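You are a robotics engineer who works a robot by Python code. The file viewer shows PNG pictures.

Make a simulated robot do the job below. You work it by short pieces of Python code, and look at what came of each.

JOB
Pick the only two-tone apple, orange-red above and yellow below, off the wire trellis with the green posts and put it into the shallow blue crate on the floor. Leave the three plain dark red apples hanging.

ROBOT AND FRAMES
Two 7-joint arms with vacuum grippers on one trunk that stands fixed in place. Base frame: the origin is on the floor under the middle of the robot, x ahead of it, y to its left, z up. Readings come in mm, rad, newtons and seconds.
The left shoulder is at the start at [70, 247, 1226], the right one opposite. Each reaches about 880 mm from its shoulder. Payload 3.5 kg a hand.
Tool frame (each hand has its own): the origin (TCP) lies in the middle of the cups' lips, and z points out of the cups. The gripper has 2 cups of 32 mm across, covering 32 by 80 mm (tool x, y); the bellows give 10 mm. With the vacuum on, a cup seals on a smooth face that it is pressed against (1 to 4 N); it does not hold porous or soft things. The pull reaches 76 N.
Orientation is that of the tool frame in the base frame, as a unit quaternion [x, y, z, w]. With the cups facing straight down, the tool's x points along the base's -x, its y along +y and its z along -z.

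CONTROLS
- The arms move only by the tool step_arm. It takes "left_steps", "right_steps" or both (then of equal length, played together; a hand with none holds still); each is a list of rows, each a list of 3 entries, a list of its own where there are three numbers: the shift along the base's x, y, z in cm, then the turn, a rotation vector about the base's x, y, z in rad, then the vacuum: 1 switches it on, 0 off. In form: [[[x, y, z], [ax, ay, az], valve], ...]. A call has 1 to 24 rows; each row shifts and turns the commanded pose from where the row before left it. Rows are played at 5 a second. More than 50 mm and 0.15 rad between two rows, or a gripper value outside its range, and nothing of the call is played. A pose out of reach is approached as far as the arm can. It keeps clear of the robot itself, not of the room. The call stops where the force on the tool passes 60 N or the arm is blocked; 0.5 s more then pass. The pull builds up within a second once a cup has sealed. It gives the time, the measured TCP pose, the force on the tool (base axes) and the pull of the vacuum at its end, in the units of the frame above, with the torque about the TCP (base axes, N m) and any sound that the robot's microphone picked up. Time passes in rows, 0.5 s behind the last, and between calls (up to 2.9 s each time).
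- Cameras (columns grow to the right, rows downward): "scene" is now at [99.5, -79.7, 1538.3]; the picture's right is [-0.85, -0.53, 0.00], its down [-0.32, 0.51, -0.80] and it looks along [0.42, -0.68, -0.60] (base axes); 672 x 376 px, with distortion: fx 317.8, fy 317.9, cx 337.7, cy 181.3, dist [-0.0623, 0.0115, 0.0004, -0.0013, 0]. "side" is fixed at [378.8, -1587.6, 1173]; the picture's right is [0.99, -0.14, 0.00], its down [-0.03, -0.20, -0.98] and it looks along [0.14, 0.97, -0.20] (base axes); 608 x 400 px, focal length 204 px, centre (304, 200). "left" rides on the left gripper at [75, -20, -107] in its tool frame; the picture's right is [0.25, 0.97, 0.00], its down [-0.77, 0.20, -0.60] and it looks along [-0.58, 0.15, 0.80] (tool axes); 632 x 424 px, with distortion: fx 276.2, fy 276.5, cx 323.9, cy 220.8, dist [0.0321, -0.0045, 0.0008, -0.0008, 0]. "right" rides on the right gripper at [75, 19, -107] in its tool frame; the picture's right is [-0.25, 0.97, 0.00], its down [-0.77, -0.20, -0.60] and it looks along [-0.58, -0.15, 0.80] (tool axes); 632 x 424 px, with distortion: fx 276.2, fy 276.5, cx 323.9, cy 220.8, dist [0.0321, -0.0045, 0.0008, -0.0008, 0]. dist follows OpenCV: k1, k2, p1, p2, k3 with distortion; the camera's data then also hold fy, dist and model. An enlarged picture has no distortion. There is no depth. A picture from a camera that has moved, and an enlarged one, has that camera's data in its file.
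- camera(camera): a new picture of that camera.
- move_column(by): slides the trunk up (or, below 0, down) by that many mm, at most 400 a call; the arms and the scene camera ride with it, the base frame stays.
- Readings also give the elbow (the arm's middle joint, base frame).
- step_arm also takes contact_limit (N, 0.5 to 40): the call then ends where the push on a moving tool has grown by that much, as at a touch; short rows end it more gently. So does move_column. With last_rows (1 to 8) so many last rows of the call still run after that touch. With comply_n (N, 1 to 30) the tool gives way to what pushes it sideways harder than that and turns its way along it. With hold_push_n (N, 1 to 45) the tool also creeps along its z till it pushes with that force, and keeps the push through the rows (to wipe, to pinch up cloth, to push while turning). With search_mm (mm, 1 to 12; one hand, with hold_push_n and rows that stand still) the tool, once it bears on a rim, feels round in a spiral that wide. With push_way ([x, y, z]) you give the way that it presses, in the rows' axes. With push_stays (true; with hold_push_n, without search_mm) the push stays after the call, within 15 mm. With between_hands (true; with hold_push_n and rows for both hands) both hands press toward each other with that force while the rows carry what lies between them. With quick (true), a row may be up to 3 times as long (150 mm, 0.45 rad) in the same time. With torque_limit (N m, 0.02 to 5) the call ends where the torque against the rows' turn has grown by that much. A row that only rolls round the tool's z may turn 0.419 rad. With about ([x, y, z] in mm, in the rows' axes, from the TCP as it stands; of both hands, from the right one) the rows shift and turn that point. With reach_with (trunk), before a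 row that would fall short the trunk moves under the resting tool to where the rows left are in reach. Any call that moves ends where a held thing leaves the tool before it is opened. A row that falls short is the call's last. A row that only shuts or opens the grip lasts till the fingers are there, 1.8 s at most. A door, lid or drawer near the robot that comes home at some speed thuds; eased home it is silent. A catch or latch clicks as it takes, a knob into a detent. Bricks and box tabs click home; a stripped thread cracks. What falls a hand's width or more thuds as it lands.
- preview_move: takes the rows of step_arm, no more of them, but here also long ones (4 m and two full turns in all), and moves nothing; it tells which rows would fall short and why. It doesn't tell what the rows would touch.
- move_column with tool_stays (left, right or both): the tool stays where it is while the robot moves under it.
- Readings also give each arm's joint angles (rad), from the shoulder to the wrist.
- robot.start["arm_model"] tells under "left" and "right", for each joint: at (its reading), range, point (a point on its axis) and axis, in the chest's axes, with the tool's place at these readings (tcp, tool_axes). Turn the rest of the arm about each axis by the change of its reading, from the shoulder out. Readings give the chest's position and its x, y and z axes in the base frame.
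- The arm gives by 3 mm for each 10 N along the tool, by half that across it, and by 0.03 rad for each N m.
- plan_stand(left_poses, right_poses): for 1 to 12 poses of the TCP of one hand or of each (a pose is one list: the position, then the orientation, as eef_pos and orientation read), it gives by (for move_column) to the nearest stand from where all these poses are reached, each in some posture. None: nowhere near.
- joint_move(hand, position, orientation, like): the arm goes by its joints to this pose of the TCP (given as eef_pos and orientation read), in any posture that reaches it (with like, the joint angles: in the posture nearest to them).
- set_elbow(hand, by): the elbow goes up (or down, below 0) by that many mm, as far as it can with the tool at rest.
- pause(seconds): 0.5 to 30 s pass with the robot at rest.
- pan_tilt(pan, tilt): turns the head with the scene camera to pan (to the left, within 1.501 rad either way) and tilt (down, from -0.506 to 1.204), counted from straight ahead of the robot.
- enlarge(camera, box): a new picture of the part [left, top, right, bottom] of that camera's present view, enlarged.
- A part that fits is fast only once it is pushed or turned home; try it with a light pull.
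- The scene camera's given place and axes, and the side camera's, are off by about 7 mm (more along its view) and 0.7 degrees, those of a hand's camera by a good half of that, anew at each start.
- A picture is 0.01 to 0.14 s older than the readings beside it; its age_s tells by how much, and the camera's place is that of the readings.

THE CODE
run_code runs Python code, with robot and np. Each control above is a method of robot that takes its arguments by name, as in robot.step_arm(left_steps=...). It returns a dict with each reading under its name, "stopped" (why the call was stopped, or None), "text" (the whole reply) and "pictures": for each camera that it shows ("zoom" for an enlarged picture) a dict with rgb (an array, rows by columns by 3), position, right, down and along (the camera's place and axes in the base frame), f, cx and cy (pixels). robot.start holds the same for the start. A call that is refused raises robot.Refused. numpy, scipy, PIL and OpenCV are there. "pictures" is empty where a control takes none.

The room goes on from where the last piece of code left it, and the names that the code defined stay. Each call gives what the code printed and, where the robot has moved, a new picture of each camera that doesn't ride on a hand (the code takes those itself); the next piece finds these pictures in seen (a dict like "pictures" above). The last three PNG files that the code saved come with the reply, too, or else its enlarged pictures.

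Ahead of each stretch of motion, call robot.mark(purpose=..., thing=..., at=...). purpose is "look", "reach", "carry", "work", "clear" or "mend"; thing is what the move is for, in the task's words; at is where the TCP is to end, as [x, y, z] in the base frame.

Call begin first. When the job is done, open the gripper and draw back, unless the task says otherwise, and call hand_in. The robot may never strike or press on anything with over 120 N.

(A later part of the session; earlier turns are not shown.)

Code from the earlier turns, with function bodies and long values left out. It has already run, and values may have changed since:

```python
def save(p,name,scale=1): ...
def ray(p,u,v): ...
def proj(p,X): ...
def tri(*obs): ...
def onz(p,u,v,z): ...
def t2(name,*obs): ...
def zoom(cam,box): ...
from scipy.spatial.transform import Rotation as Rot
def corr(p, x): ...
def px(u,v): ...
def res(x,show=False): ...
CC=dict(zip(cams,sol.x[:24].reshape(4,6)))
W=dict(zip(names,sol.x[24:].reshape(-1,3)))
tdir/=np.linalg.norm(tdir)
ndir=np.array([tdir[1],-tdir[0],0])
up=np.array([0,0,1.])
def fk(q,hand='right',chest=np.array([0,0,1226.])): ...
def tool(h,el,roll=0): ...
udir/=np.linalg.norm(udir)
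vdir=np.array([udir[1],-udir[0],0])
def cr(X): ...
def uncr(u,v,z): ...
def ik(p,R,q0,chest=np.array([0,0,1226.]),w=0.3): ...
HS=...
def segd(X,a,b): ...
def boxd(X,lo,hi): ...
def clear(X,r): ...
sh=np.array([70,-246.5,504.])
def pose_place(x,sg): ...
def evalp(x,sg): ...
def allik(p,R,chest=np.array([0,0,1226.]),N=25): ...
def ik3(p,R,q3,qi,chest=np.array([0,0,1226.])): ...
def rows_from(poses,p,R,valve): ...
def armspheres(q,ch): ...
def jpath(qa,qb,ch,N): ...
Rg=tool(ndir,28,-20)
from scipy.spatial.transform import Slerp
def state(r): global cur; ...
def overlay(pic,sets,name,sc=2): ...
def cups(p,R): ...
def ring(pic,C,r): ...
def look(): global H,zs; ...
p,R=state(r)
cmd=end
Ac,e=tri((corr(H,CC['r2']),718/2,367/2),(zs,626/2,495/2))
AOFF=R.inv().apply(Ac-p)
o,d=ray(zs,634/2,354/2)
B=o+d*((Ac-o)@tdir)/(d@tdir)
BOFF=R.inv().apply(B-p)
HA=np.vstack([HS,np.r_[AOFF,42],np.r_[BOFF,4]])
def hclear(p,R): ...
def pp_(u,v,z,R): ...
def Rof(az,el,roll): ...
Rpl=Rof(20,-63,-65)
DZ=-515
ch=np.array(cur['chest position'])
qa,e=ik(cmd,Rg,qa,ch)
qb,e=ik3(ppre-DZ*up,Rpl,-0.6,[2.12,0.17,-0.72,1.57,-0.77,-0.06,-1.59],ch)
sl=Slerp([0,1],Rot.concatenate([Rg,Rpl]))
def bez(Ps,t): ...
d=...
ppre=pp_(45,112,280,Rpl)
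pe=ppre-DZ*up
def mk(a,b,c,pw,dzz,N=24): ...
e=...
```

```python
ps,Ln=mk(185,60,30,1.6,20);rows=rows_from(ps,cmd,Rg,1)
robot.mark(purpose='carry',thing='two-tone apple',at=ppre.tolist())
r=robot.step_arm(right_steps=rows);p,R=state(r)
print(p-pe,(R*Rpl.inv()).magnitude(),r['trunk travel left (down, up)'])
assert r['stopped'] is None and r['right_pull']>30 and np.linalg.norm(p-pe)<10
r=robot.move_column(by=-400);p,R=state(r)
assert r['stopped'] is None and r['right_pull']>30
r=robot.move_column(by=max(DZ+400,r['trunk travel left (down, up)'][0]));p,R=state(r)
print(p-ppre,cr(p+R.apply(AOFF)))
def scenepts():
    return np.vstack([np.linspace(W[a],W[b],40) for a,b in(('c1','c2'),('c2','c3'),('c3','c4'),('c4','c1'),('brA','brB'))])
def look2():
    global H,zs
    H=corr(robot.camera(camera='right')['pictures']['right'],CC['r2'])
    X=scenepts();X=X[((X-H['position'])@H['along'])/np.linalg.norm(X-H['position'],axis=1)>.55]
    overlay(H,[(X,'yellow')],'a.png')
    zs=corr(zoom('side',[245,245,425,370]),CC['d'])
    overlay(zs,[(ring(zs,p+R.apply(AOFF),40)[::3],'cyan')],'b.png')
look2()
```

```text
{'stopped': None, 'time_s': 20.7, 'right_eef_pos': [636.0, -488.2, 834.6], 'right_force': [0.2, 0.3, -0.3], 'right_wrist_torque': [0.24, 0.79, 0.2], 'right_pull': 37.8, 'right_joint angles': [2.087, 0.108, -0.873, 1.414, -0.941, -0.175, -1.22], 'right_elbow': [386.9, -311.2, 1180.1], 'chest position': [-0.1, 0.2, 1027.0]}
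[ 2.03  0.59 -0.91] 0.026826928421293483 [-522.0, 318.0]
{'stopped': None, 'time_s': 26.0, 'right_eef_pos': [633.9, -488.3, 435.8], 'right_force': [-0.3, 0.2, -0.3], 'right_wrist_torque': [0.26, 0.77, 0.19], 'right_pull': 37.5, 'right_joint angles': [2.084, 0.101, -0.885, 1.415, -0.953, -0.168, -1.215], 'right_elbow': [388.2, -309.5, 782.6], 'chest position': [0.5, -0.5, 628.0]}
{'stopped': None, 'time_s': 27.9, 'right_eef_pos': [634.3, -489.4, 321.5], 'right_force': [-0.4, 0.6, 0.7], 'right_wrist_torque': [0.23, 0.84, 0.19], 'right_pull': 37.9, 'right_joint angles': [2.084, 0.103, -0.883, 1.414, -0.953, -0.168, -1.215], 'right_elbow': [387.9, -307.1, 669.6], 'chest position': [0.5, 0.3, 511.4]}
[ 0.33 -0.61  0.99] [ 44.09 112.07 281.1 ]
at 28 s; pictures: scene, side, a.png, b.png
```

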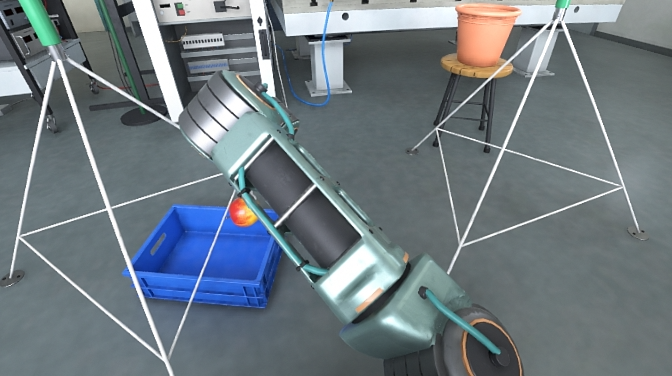

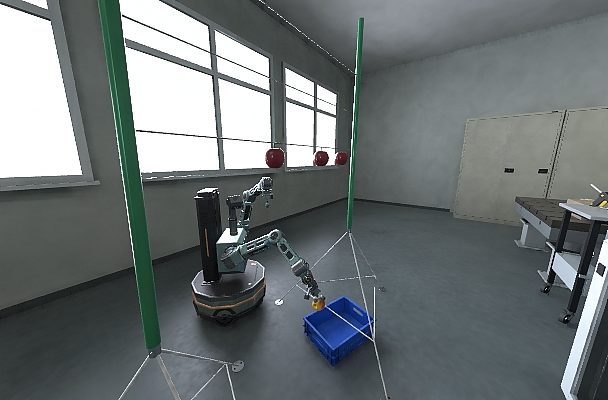

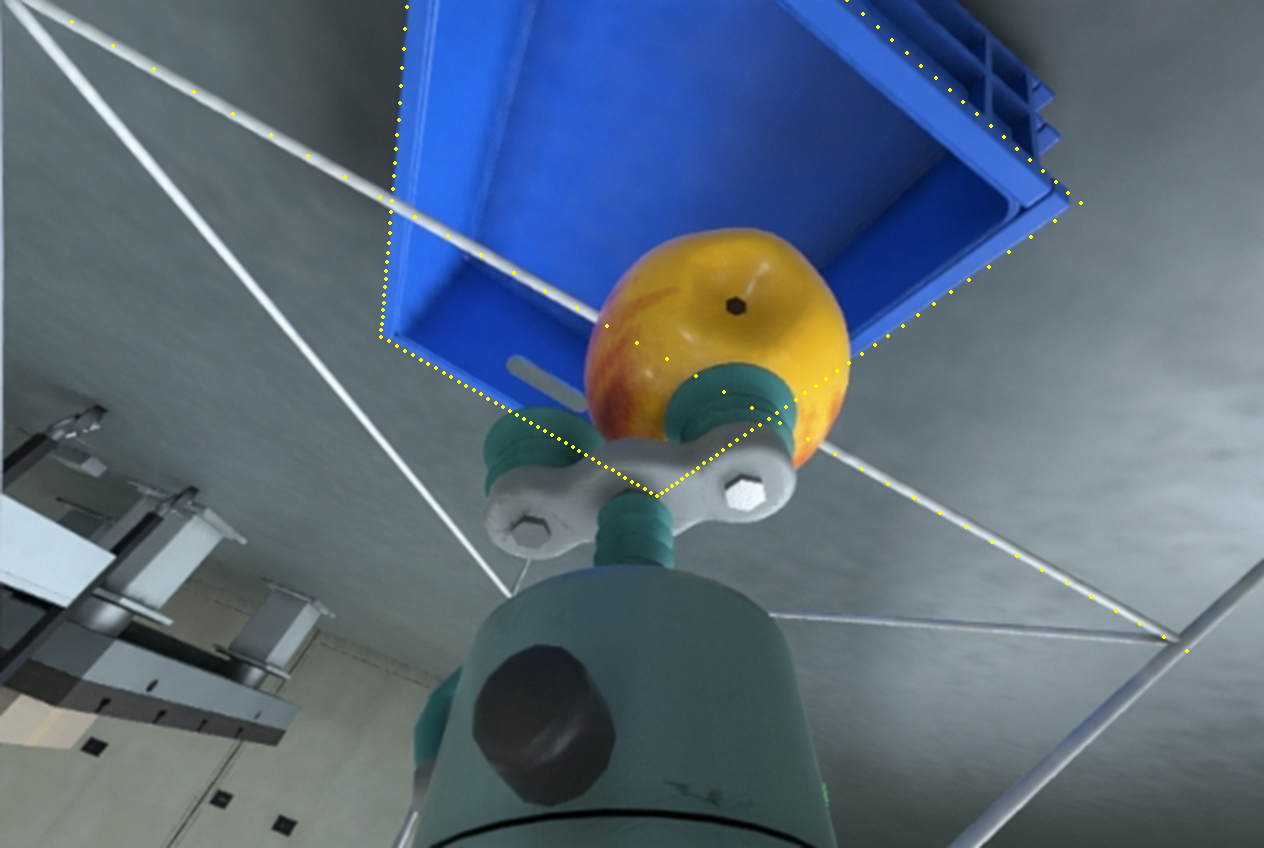

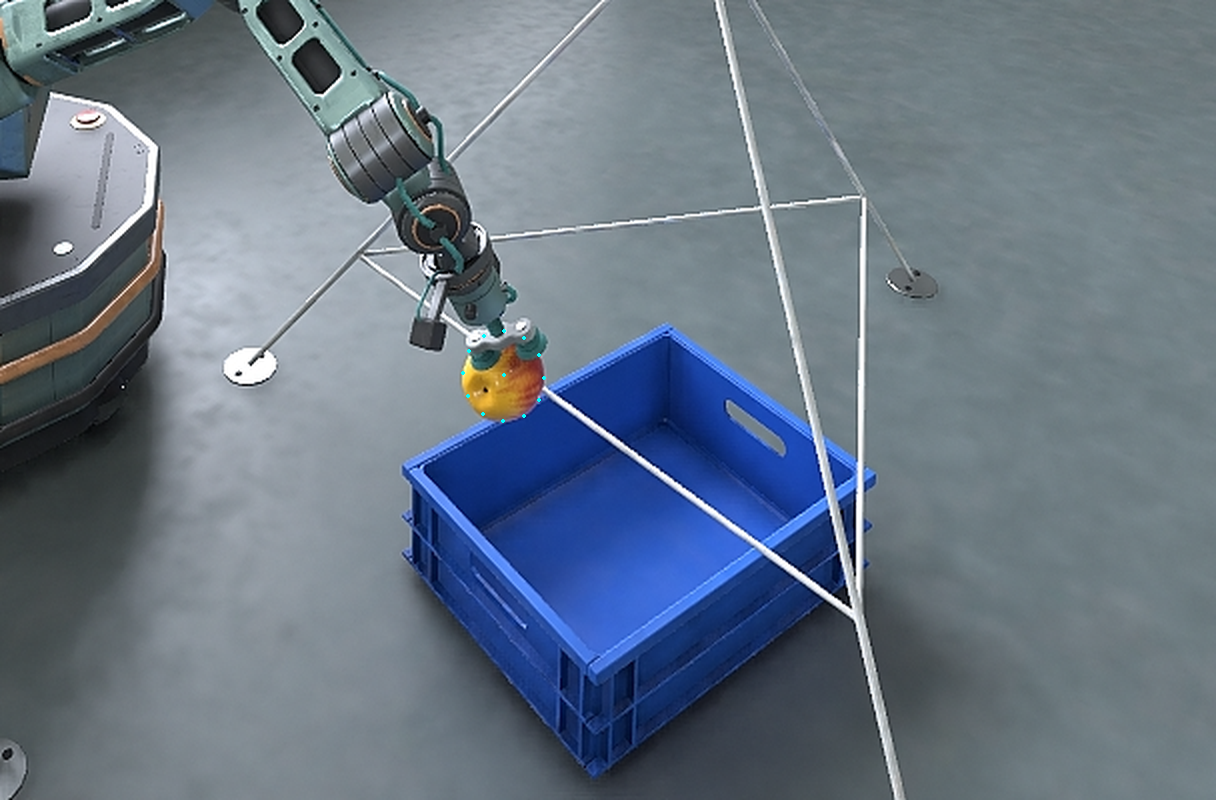

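```python
from scipy.interpolate import PchipInterpolator
uz=PchipInterpolator([35,55,80,110,140,170,200,240,281],[99,99,97,91,83,72,62,52,44])
A0=p+R.apply(AOFF);Ract=R
zz1=[270,252,231,210,189,168,147,127,108,93,82,75]
zz2=[70,65,61,58,55,52,49,46,43,40]
def Apos(z): return uncr(float(uz(z)),112,z)
print([round(min(hclear(Apos(z)-Ract.apply(AOFF),Ract).values())) for z in zz1+zz2])
rows1=rows_from([(Apos(z),Rpl) for z in zz1],A0,Rpl,1)
rows2=rows_from([(Apos(z),Rpl) for z in zz2],Apos(zz1[-1]),Rpl,1)
t=robot.preview_move(right_steps=rows1+rows2)['text'];print(t);assert t.startswith('every')
assert min(min(hclear(Apos(z)-Ract.apply(AOFF),Ract).values()) for z in zz1+zz2)>15
robot.mark(purpose='carry',thing='two-tone apple',at=(Apos(52)-Ract.apply(AOFF)).tolist())
r=robot.step_arm(right_steps=rows1);p,R=state(r);print(cr(p+R.apply(AOFF)))
assert r['stopped'] is None and r['right_pull']>30 and np.linalg.norm(r['right_force'])<4
r=robot.step_arm(right_steps=rows2,contact_limit=3);p,R=state(r);print(cr(p+R.apply(AOFF)))
look2()
```

```text
[67, 51, 33, 22, 22, 26, 24, 26, 30, 31, 28, 27, 27, 28, 29, 31, 30, 28, 26, 24, 23, 21]
every row is in reach
{'stopped': None, 'time_s': 30.8, 'right_eef_pos': [682.2, -462.3, 113.5], 'right_force': [0.8, -0.6, 0.5], 'right_wrist_torque': [0.26, 0.81, 0.19], 'right_pull': 38.0, 'right_joint angles': [1.625, 0.187, -0.648, 1.012, -0.723, -0.044, -1.082], 'right_elbow': [418.5, -331.7, 507.1], 'chest position': [0.5, 0.3, 511.4]}
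[ 99.07 109.66  73.1 ]
{'stopped': "stopped in row 10 (right hand): the force on the tool changed by as much as was asked; the commanded pose now lies on the row's line, as far along as the tool got", 'time_s': 33.2, 'right_eef_pos': [684.2, -462.8, 85.3], 'right_force': [1.0, 0.4, 0.3], 'right_wrist_torque': [0.24, 0.81, 0.16], 'right_pull': 37.6, 'right_joint angles': [1.546, 0.213, -0.618, 0.909, -0.707, -0.068, -1.059], 'right_elbow': [416.7, -339.2, 476.2], 'chest position': [0.6, 0.3, 511.3]}
[100.12 110.69  44.96]
at 33 s; pictures: scene, side, a.png, b.png
```

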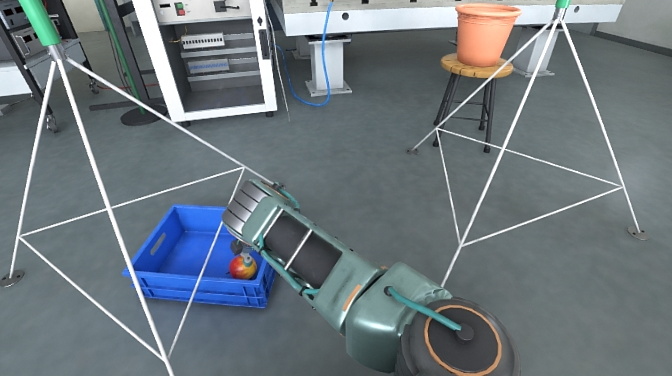

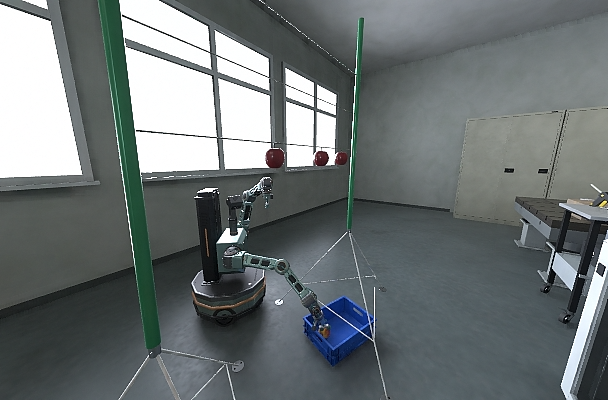

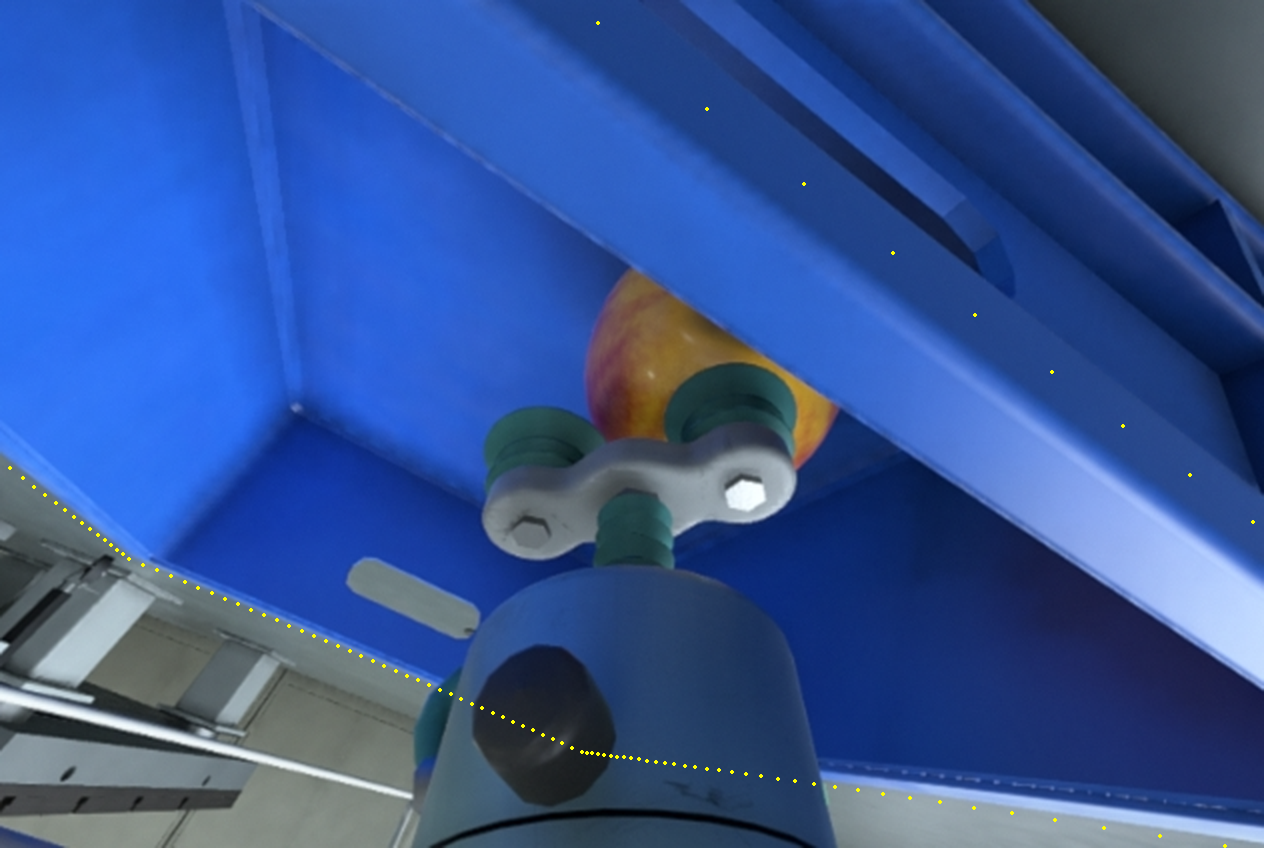

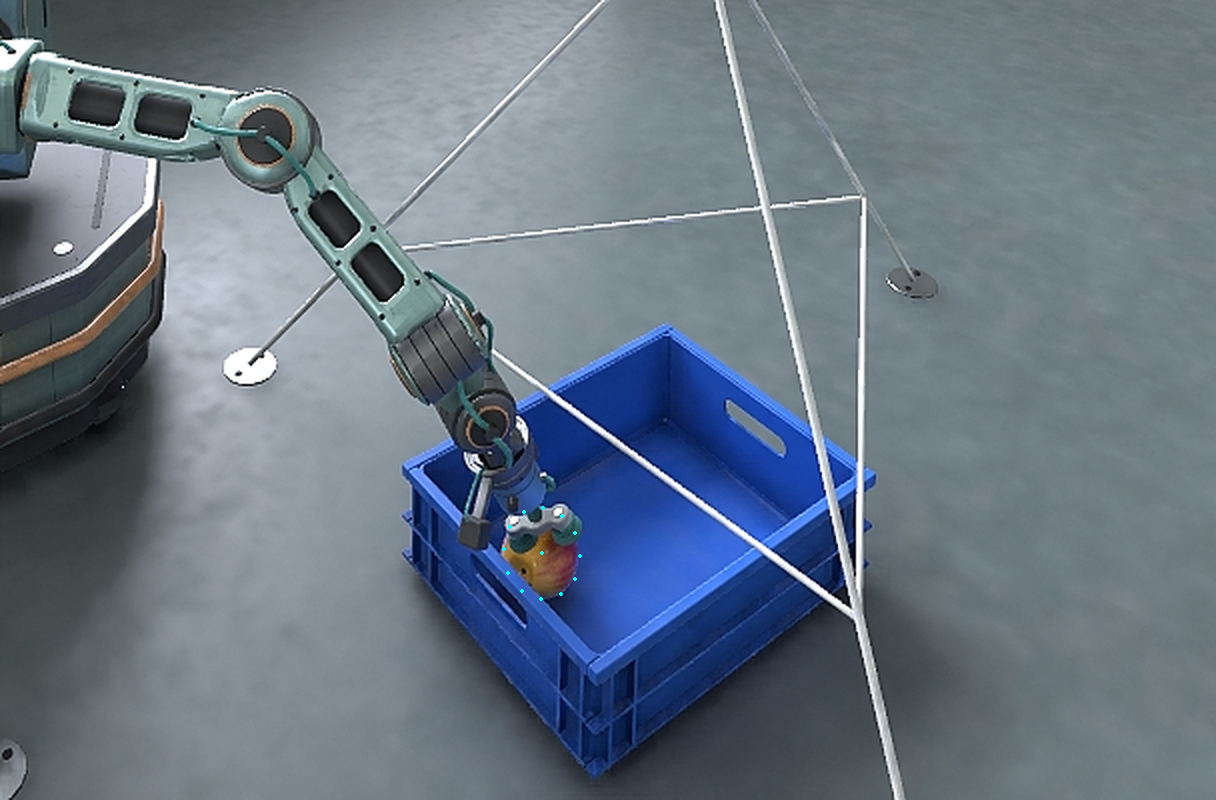

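```python
zz=[50,60,76,98,124,152,182,212,240,263,279]
rows=[[[0,0,0],[0,0,0],0]]*3
rows2=rows_from([(Apos(z),Rpl) for z in zz],Apos(45),Rpl,0)
print([round(min(clear(p+Apos(z)-Apos(45)+Rpl.apply(HS[:,:3]),HS[:,3]).values())) for z in [45]+zz])
t=robot.preview_move(right_steps=rows2)['text'];print(t);assert t.startswith('every')
robot.mark(purpose='clear',thing='two-tone apple',at=(p+Apos(zz[-1])-Apos(45)).tolist())
r=robot.step_arm(right_steps=rows[:2]);p,R=state(r)
assert r['right_pull']<2
r=robot.step_arm(right_steps=rows2);p,R=state(r);print(r['text'])
look2()
z=corr(zoom('side',[250,90,370,180]),CC['d']);overlay(z,[(np.array([W[k] for k in('b1','b2','b3')]),'cyan')],'c.png')
```

```text
[23, 26, 30, 27, 33, 27, 34, 55, 81, 106, 128, 143]
every row is in reach
{'stopped': None, 'time_s': 34.0, 'right_eef_pos': [683.0, -462.9, 85.2], 'right_force': [-0.1, 0.6, 0.2], 'right_wrist_torque': [0.0, -0.01, 0.01], 'right_pull': 0.1, 'right_joint angles': [1.552, 0.202, -0.618, 0.942, -0.686, -0.014, -1.07], 'right_elbow': [413.1, -337.5, 480.0], 'chest position': [0.6, 0.2, 511.4]}
{'stopped': None, 'time_s': 36.7, 'right_eef_pos': [634.2, -489.0, 318.2], 'right_force': [-0.4, 0.1, 0.2], 'right_wrist_torque': [-0.01, 0.01, -0.03], 'right_pull': 0.0, 'right_joint angles': [2.091, 0.103, -0.867, 1.438, -0.927, -0.14, -1.237], 'right_elbow': [386.7, -304.6, 671.4], 'chest position': [0.6, 0.2, 511.3]}
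time_s: 36.7
left_eef_pos: [317.7, -13.3, 819.3]
left_orientation: [0.001, 1.0, 0.0, 0.001]
left_force: [0.1, 0.5, -0.1]
left_wrist_torque: [0.05, -0.07, 0.02]
left_pull: 0.1
left_joint angles: [2.948, 0.03, 0.969, 1.121, -0.463, -1.972, 1.389]
left_elbow: [154.9, 235.2, 859.9]
right_eef_pos: [634.2, -489.0, 318.2]
right_orientation: [-0.571, 0.787, -0.114, 0.203]
right_force: [-0.4, 0.1, 0.2]
right_wrist_torque: [-0.01, 0.01, -0.03]
right_pull: 0.0
right_joint angles: [2.091, 0.103, -0.867, 1.438, -0.927, -0.14, -1.237]
right_elbow: [386.7, -304.6, 671.4]
right joints allow a turn about the tool's z of: [5.236, -2.094]
trunk travel left (down, up): [-8.0, 832.0]
chest position: [0.6, 0.2, 511.3]
chest axes: [[1.0, 0.0, -0.0002], [0.0, 1.0, 0.0002], [0.0002, -0.0002, 1.0]]
head pan, tilt: [-1.016, 0.641]
at 38 s; pictures: scene, side, a.png, b.png, c.png
```

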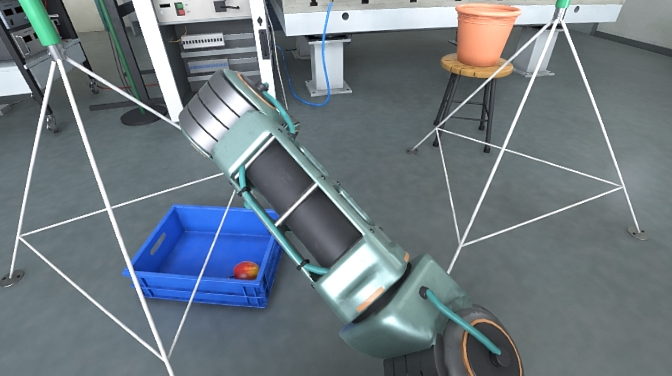

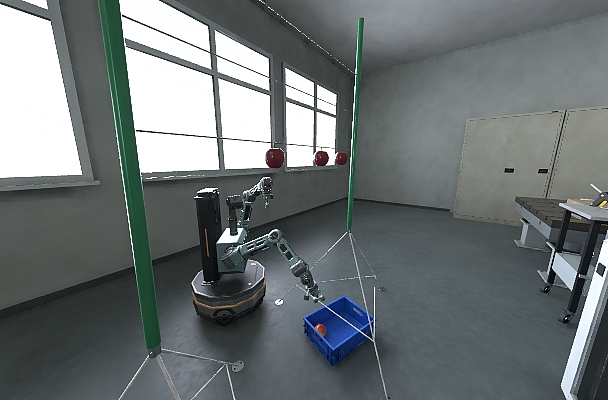

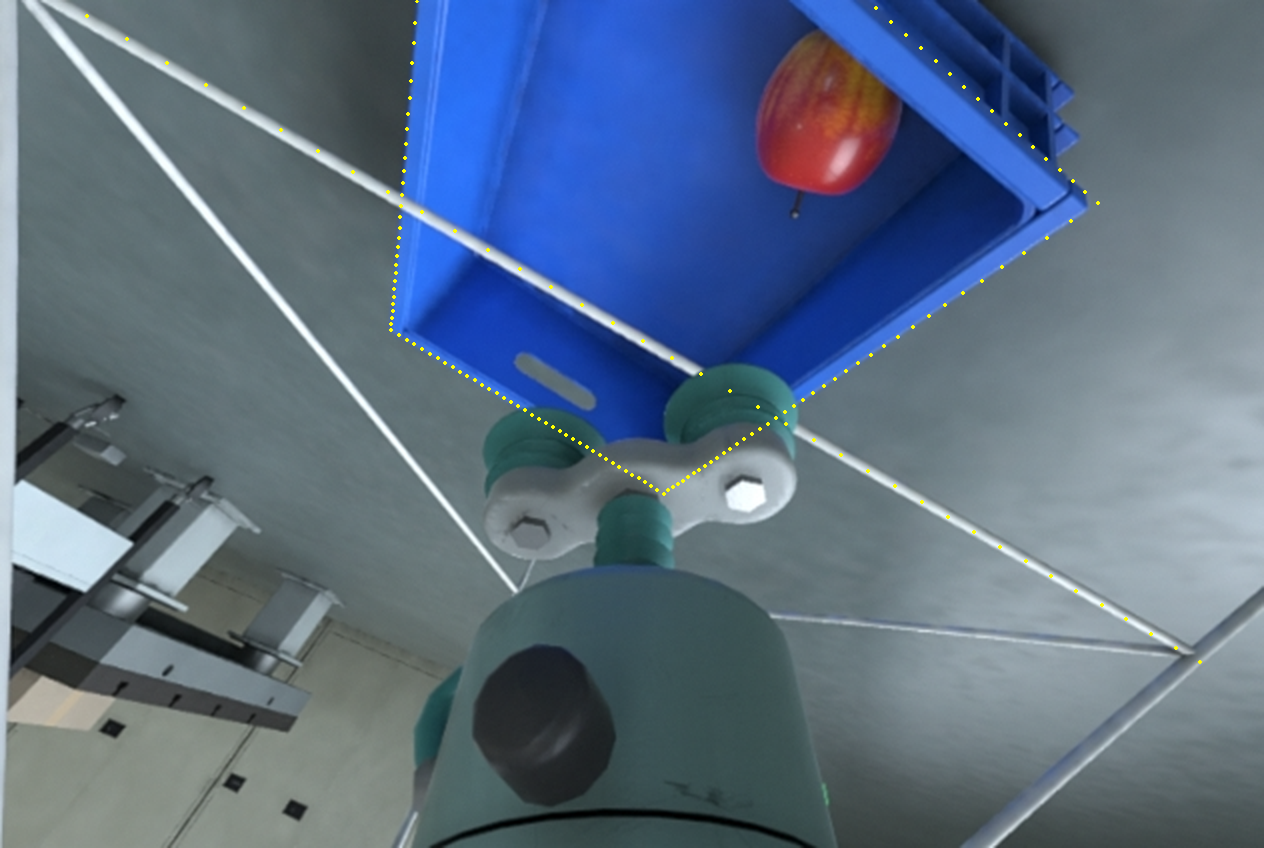

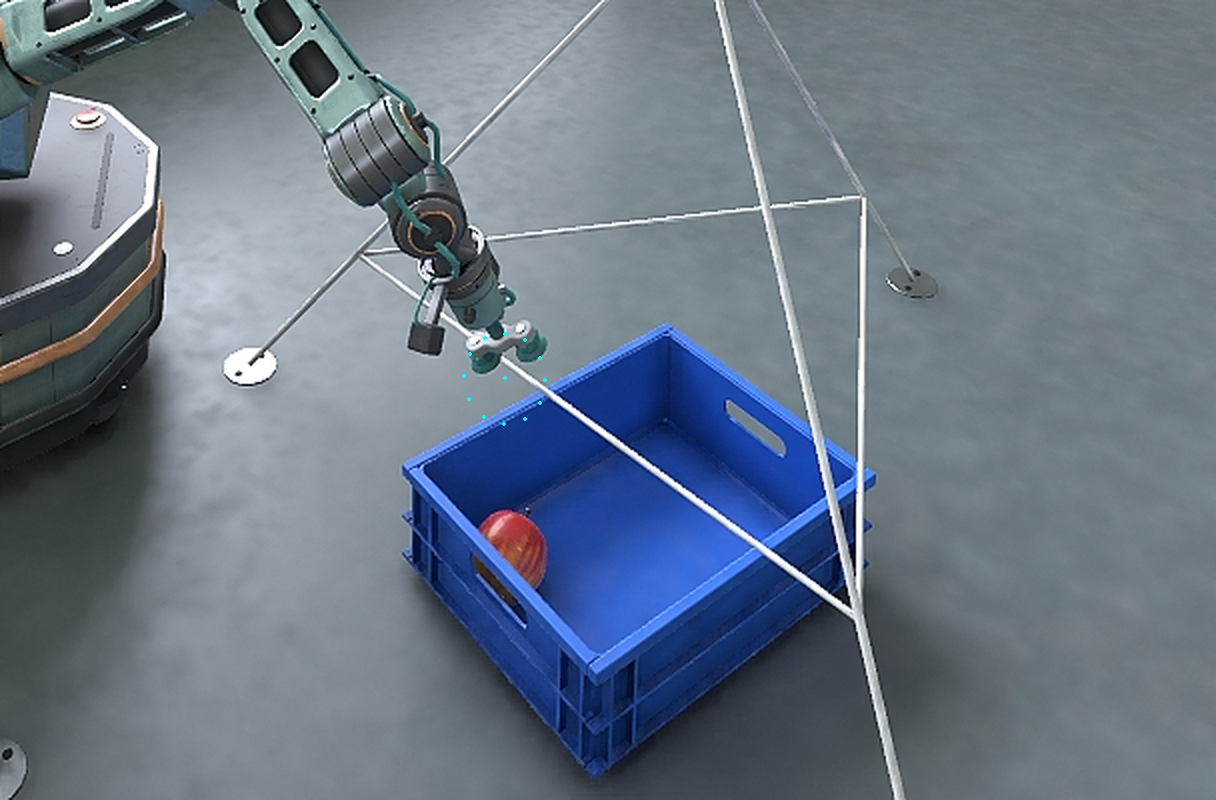

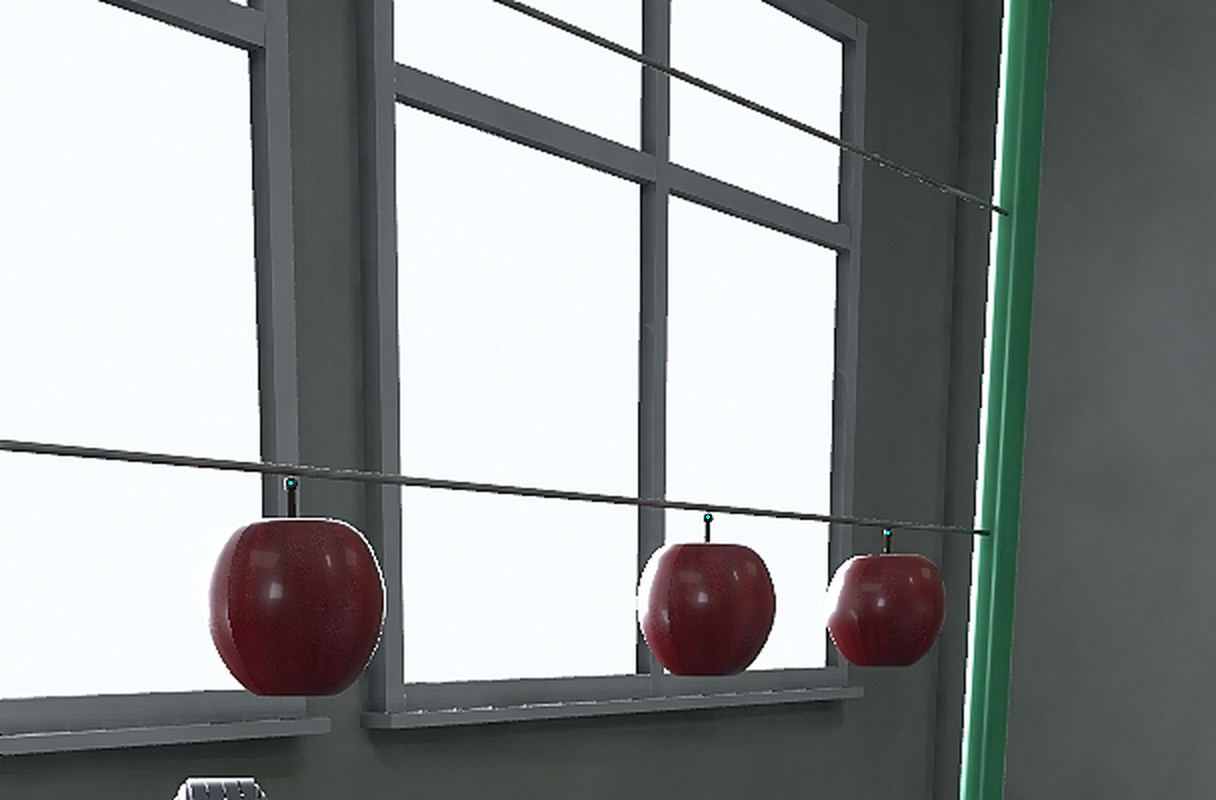

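```python
def cen():
    h=robot.camera(camera='right')['pictures']['right'];a=h['rgb'].astype(int)
    m=(a[...,0]>a[...,2]+40)&(a[...,0]>a[...,1]+15);y,x=np.nonzero(m);return h,(round(x.mean(),1),round(y.mean(),1),len(x))
print(cen()[1]);robot.pause(seconds=1);h,c=cen();print(c);save(h,'a.png')
```

```text
(np.float64(413.4), np.float64(70.1), 3716)
(np.float64(413.7), np.float64(59.8), 3449)
at 39 s; pictures: scene, side, a.png
```

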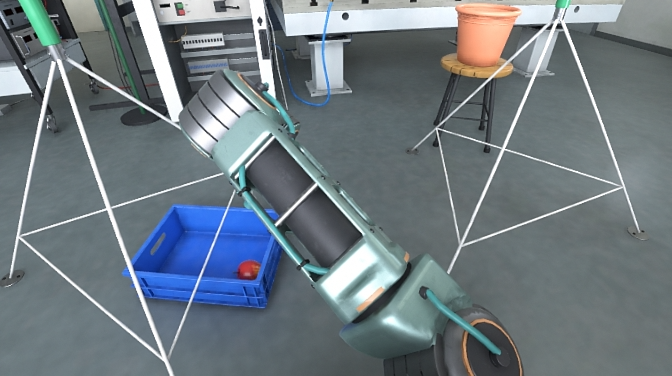

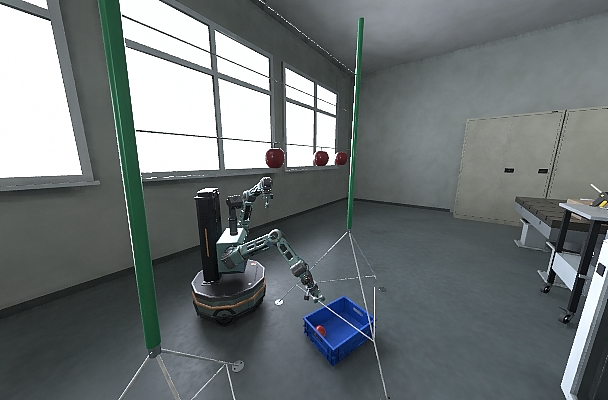

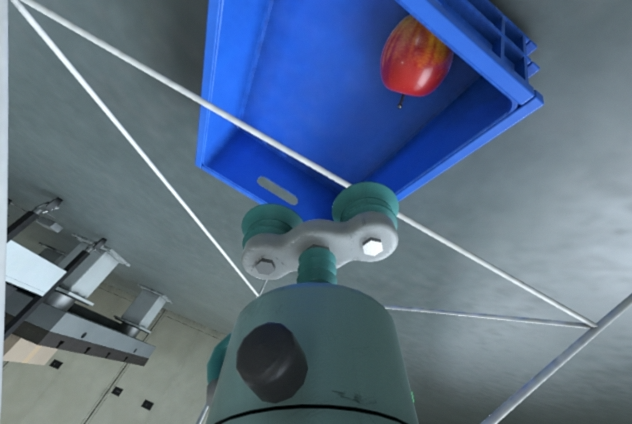

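```python
hist=[cen()[1]]
for i in range(14):
    r=robot.pause(seconds=1.7 if i%2 else 2.3);h,c=cen();hist.append(c);print(r['time_s'],c)
    if len(hist)>=3 and np.ptp(np.array(hist[-3:])[:,:2],axis=0).max()<0.6: break
save(h,'a.png')
```

```text
41.0 (np.float64(413.9), np.float64(59.7), 3503)
42.7 (np.float64(414.0), np.float64(60.0), 3527)
at 43 s; pictures: scene, side, a.png
```

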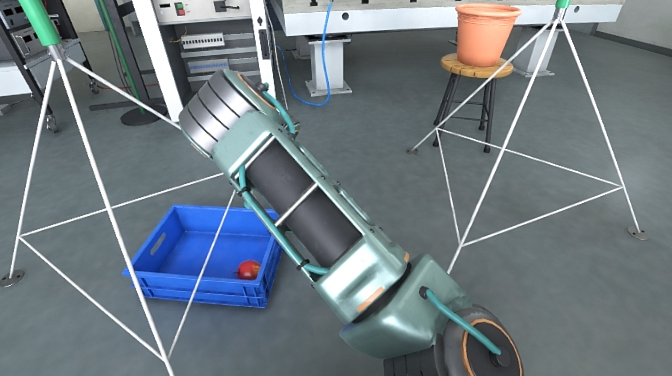

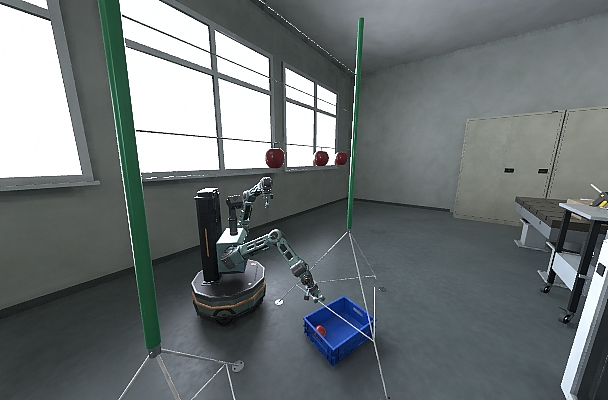

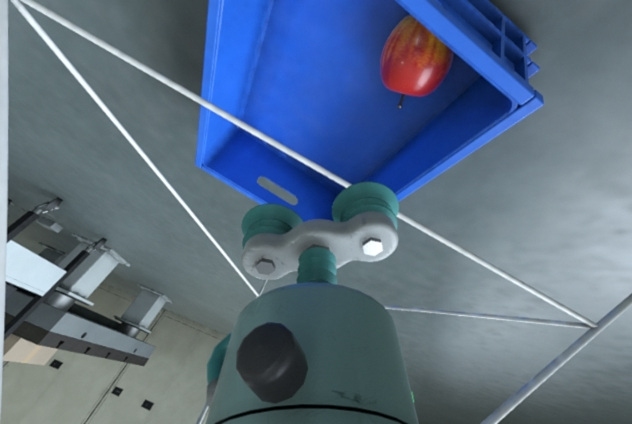

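Request:
hand_in()

```text
Handed in.
```

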